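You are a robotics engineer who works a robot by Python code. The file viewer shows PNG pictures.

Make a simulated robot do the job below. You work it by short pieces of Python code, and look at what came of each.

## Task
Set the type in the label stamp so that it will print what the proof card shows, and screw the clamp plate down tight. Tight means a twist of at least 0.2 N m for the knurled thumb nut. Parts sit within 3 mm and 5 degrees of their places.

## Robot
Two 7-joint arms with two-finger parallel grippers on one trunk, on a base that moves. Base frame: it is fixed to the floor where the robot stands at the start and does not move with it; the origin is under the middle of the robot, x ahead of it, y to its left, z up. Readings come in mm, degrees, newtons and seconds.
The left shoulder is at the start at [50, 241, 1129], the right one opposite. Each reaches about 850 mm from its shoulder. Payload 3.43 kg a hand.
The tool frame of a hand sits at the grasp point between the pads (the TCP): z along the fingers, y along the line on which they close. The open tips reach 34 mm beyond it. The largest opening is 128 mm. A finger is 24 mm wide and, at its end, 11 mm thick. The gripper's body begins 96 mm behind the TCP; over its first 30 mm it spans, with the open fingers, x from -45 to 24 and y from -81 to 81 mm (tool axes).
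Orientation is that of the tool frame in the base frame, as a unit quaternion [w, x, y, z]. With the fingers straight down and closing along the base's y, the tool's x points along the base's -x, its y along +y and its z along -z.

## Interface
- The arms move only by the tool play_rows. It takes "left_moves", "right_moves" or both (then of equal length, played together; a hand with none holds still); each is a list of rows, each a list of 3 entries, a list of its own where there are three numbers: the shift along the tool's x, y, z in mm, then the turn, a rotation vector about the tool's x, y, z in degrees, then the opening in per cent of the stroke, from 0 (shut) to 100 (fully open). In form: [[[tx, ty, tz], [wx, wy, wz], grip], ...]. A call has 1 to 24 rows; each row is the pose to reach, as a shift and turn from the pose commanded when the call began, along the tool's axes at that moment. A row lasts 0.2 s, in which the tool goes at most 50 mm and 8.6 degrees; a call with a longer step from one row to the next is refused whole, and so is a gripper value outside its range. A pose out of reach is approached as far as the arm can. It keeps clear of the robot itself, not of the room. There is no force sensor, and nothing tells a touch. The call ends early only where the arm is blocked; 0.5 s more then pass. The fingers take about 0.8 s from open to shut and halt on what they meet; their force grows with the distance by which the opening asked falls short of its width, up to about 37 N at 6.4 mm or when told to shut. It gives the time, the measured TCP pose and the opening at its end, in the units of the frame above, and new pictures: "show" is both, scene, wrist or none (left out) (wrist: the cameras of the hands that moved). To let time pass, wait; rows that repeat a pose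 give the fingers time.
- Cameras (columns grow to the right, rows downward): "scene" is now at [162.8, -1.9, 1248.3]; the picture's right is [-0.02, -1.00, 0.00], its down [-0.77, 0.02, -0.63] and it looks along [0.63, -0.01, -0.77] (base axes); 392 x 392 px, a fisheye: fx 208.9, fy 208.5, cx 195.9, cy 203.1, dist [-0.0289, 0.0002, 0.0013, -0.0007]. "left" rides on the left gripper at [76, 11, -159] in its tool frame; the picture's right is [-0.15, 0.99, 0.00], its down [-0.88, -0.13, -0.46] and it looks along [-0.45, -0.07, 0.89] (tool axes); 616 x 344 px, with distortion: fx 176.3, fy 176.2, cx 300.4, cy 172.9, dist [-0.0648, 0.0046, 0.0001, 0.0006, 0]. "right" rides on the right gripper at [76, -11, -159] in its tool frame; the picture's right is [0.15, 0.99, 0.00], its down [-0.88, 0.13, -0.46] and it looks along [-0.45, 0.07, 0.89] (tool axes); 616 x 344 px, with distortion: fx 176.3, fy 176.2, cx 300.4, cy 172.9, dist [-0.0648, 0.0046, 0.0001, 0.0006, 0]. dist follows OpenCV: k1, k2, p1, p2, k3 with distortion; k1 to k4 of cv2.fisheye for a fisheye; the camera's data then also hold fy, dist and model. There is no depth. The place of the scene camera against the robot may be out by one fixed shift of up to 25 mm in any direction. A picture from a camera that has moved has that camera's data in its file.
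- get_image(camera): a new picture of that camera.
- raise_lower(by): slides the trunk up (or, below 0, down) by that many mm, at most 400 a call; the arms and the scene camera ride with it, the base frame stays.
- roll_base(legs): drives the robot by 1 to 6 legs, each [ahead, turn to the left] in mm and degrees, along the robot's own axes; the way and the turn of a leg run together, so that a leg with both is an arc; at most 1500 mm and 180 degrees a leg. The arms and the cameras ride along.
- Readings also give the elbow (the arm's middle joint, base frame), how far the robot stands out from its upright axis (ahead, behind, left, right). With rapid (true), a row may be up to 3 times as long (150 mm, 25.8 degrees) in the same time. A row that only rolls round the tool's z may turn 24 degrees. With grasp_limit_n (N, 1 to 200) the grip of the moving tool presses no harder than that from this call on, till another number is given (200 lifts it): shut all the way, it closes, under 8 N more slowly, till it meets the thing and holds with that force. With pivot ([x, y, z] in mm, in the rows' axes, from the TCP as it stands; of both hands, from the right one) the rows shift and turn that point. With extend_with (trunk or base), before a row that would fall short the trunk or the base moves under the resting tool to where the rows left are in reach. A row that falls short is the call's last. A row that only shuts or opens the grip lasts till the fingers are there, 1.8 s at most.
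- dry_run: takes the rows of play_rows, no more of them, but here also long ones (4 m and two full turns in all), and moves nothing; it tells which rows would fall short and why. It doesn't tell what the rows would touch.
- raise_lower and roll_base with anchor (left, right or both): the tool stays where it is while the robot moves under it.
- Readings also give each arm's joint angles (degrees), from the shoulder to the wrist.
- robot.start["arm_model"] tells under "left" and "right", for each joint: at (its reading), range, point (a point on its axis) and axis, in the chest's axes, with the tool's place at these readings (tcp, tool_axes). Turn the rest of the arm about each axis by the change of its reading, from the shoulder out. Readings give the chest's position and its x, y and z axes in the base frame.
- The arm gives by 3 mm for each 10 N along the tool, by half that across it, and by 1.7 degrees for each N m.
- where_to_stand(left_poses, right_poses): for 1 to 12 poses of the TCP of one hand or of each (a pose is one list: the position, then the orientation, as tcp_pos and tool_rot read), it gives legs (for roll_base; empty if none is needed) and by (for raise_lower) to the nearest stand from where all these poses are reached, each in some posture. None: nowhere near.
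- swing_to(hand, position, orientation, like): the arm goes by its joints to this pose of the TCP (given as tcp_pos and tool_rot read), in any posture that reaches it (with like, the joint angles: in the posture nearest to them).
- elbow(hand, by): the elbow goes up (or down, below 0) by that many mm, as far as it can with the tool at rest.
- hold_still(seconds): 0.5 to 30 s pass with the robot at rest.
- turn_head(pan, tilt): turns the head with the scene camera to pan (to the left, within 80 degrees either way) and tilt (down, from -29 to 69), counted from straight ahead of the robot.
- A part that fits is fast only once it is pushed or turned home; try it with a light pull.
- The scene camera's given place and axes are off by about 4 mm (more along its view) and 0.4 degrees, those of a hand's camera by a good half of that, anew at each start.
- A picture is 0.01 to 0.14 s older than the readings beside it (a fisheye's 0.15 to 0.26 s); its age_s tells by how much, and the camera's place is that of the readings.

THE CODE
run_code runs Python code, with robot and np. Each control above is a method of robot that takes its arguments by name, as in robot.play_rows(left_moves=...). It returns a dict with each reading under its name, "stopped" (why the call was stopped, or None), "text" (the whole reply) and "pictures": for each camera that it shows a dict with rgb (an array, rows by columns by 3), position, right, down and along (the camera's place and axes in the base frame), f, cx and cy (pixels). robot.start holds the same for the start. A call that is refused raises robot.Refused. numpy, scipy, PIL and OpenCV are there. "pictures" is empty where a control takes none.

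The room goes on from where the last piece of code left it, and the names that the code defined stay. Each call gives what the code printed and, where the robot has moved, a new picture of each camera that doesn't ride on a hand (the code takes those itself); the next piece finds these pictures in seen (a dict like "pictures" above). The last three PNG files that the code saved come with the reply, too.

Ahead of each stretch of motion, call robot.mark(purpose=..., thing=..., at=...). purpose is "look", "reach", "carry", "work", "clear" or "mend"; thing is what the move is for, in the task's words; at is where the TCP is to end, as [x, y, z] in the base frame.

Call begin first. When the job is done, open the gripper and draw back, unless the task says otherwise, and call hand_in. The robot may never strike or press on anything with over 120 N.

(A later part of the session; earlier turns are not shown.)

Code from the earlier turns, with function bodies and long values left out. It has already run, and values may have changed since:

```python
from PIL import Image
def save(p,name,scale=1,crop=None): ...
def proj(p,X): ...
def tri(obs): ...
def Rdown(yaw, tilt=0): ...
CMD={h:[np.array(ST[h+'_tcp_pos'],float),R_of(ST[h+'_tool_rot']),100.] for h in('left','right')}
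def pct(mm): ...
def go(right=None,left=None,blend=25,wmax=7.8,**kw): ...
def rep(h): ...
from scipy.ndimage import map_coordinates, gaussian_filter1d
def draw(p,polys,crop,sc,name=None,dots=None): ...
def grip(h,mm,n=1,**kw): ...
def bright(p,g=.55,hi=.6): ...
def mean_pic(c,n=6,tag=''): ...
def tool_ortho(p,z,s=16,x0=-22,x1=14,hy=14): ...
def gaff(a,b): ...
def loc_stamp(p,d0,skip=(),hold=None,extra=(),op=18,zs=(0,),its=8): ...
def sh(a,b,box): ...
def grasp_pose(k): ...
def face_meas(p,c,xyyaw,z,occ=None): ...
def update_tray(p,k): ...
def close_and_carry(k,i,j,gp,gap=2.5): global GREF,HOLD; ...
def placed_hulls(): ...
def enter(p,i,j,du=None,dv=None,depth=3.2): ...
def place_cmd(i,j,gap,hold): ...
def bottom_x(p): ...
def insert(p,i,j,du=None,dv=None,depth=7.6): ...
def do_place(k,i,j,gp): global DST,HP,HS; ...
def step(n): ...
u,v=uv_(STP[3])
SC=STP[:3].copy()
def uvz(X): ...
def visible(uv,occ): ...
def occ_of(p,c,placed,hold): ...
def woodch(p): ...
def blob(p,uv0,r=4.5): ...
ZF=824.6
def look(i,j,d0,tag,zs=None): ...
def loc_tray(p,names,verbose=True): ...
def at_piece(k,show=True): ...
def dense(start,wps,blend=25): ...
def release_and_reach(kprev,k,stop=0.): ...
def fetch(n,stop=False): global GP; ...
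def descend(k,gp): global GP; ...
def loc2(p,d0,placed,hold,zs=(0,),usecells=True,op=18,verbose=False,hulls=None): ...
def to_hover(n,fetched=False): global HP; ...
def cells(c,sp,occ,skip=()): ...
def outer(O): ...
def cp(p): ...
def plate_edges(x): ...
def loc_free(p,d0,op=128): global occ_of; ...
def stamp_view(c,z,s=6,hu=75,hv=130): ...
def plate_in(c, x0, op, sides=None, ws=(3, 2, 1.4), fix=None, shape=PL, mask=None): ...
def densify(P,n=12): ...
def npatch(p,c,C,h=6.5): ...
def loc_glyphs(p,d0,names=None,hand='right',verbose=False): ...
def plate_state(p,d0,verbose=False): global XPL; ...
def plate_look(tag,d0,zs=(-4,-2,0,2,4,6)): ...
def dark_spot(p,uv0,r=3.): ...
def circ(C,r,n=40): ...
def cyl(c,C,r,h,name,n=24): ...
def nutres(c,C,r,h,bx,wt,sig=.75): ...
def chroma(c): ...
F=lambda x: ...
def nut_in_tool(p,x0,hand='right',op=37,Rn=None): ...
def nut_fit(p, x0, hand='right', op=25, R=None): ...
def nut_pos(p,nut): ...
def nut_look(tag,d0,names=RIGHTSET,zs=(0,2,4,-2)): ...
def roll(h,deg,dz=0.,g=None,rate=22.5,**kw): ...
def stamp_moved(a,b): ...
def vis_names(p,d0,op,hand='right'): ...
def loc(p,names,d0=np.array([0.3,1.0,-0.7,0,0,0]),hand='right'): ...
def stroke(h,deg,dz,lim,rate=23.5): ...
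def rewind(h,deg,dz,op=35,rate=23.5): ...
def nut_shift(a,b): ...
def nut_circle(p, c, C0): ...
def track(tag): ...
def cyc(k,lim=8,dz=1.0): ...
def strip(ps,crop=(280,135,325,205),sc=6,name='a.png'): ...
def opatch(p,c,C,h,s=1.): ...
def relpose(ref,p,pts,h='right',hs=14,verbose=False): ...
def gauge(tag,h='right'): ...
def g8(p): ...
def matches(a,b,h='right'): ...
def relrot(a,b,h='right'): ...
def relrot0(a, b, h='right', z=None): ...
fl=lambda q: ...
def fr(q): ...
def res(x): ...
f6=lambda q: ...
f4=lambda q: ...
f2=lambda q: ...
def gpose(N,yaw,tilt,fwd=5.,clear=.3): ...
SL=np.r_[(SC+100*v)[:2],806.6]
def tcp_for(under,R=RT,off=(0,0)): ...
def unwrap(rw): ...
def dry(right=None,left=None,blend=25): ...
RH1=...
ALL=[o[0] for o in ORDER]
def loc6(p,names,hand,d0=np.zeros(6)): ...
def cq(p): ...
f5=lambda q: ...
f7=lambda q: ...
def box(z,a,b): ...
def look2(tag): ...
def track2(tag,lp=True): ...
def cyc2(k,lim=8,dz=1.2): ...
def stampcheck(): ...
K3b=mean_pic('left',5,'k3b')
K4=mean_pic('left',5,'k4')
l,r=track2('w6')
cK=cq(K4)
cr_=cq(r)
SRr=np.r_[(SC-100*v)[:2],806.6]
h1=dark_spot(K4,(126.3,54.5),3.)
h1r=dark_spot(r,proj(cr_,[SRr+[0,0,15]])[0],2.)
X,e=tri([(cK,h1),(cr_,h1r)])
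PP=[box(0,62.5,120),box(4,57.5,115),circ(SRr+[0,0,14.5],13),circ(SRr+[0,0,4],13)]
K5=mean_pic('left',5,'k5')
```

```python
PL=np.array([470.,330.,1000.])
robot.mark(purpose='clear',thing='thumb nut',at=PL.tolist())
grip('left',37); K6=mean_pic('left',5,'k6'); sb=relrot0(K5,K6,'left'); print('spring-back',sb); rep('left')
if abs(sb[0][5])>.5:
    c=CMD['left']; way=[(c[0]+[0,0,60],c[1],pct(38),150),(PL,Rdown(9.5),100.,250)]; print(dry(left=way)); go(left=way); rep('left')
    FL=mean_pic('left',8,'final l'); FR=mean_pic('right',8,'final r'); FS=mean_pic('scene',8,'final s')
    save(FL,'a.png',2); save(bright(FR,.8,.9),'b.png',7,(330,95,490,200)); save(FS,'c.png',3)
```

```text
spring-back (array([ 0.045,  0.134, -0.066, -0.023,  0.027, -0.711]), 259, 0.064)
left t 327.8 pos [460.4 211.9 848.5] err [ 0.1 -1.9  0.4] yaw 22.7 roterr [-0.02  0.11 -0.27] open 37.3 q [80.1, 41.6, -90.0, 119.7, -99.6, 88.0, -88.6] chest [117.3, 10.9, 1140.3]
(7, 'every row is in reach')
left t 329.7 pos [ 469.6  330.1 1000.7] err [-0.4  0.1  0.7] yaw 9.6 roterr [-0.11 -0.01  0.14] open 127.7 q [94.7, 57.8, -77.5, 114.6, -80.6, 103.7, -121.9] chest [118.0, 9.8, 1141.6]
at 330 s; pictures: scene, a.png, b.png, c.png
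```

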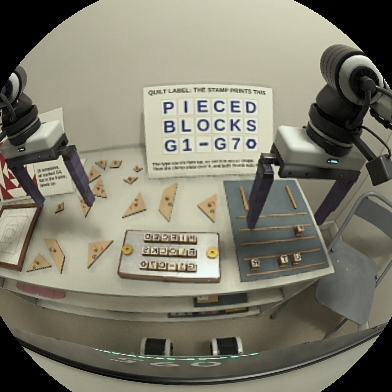

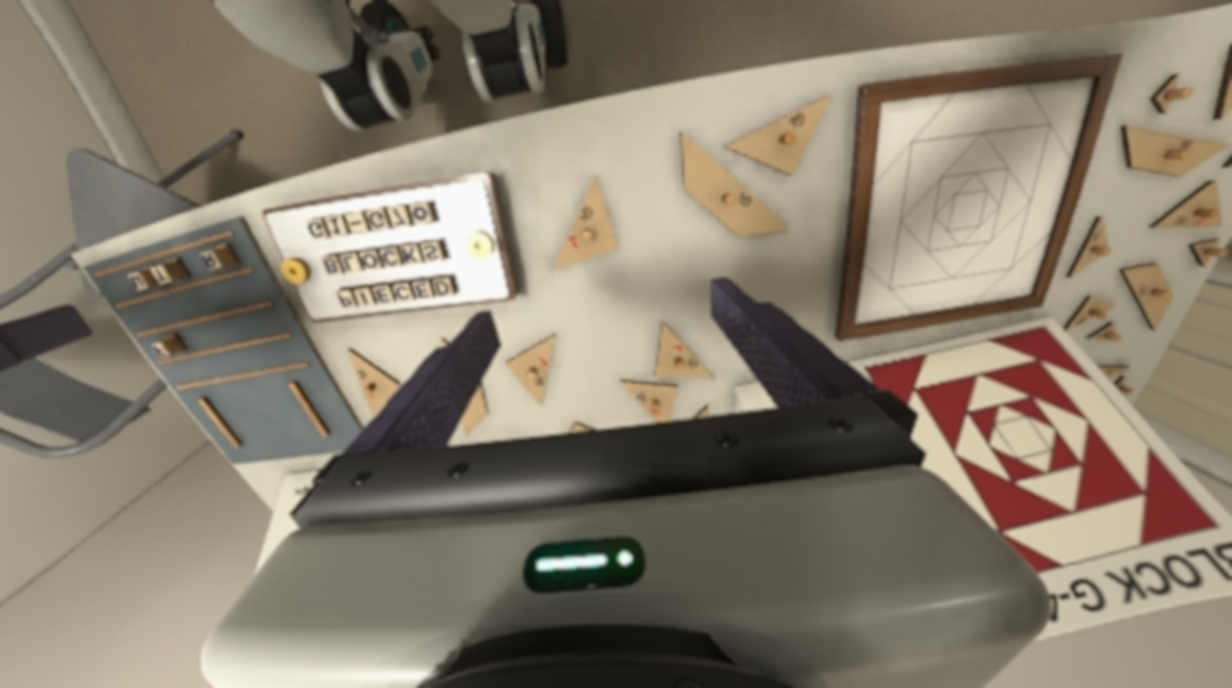

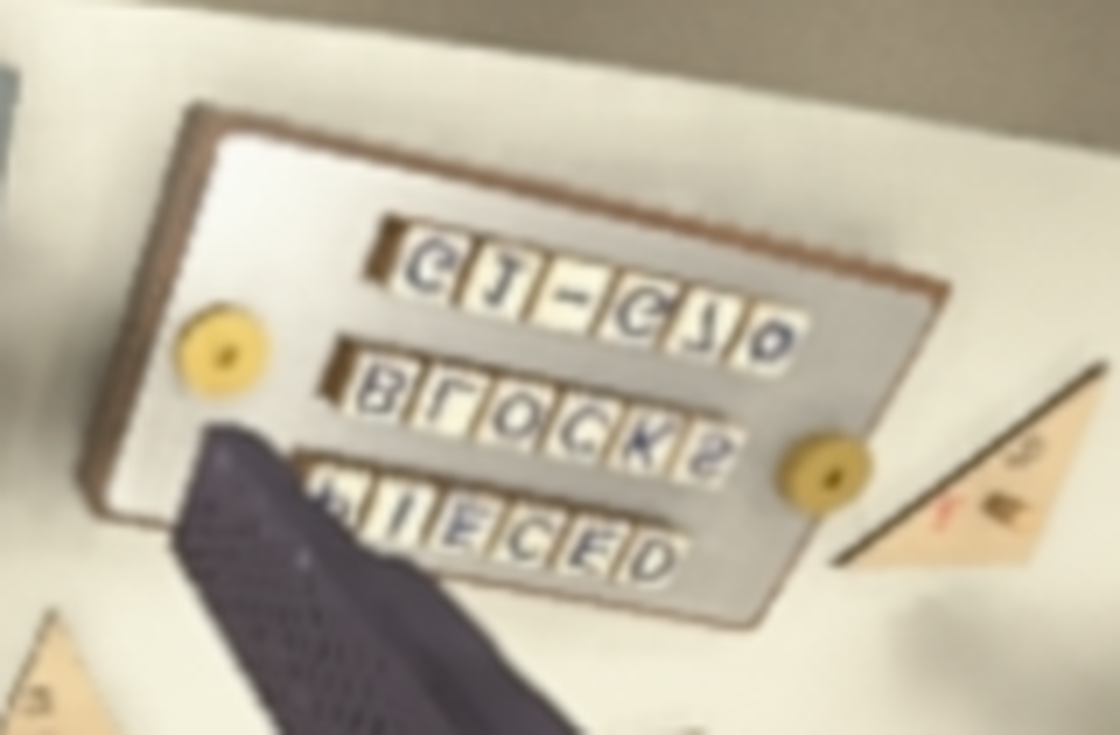

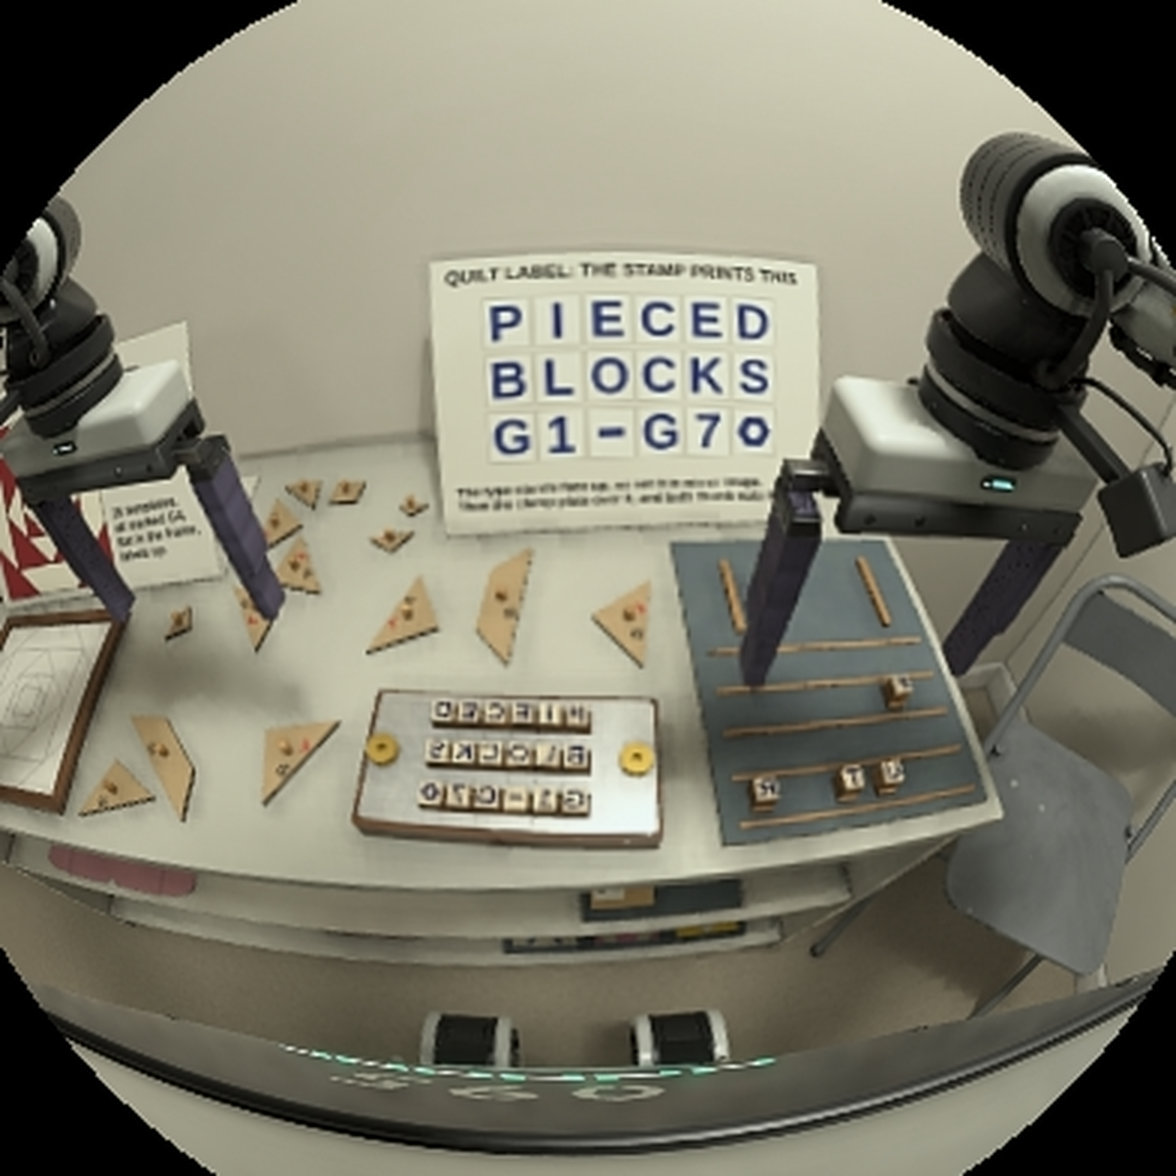

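```python
print(loc6(FL,ALL,'left',np.array([-1,0,0,0,0,0.]))); print(loc6(FR,[k for k in ALL if k!='P'],'right',RH1['d']))
a,b=cq(FL),cq(FR)
for nm,S in (('right nut',SRr),('left nut',SL)):
    try:
        X,e=tri([(a,dark_spot(FL,proj(a,[S+[0,0,15]])[0],1.8)),(b,dark_spot(FR,proj(b,[S+[0,0,15]])[0],1.8))]); print(nm,uvz(X).round(1))
    except Exception as ex: print(nm,ex)
def proof(p,c):
    A,B=np.meshgrid(np.arange(70,-70,-.25),np.arange(-125,125,.25),indexing='ij'); X=np.r_[SC[:2],ZF]+A.ravel()[:,None]*u+B.ravel()[:,None]*v; uv=proj(c,X)
    return np.clip(np.stack([map_coordinates(np.asarray(p['rgb'],float)[...,k],[uv[:,1],uv[:,0]],order=3,mode='nearest').reshape(A.shape) for k in range(3)],-1),0,255).astype(np.uint8)
Image.fromarray(np.vstack([proof(K4,cq(K4)),proof(FL,a)])).save('a.png')
```

```text
(array([-1.92355609,  0.91890284,  0.97773104, -0.09358637,  0.07149891,
        0.55966826]), 17, 0.08100709463094277)
(array([ 1.06092641,  2.02884036, -0.98386386, -0.11738659,  0.01497577,
        0.17622412]), 17, 0.07121701712065924)
right nut [[  0.  -99.9  15.8]]
left nut [[-0.2 99.  16.5]]
at 330 s; pictures: a.png
```

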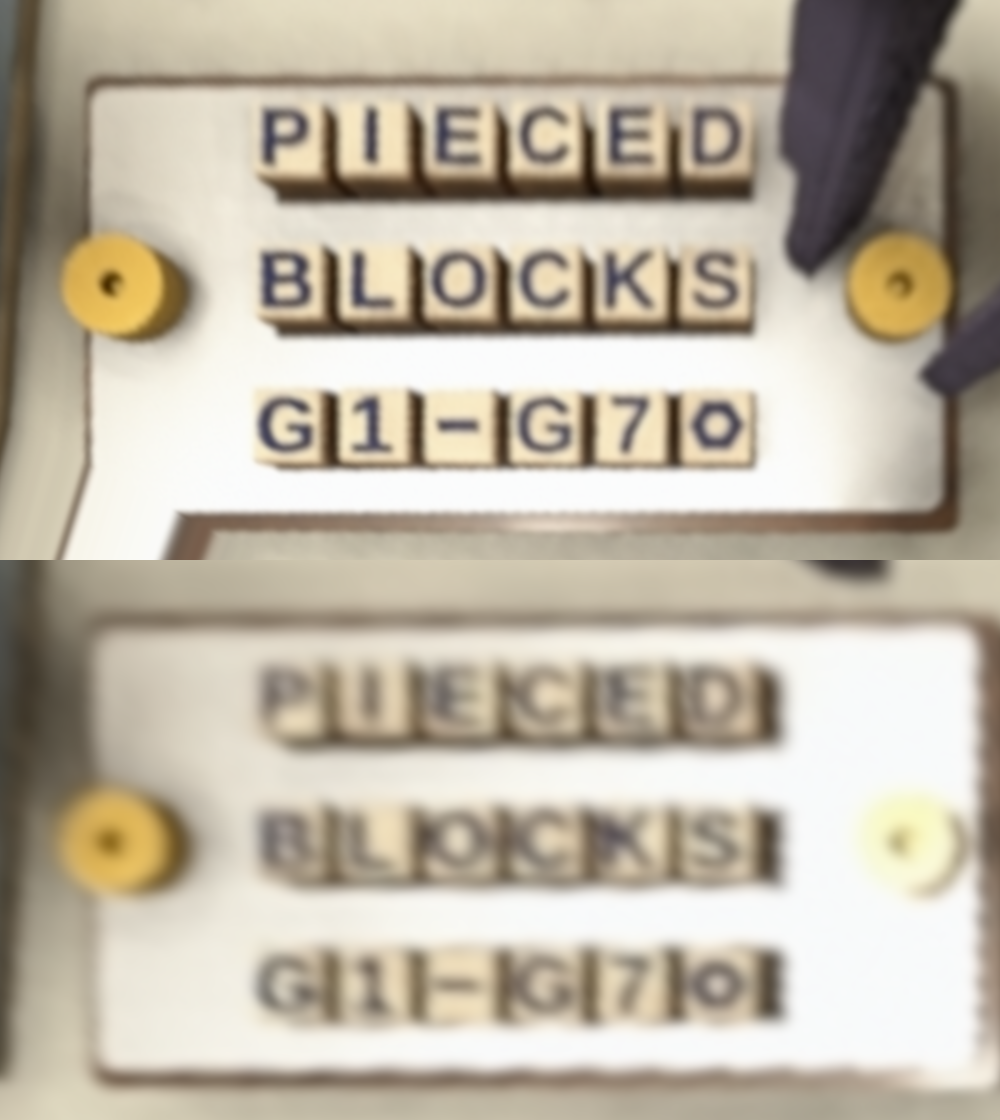

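Request:
hand_in()

```text
Handed in.
```

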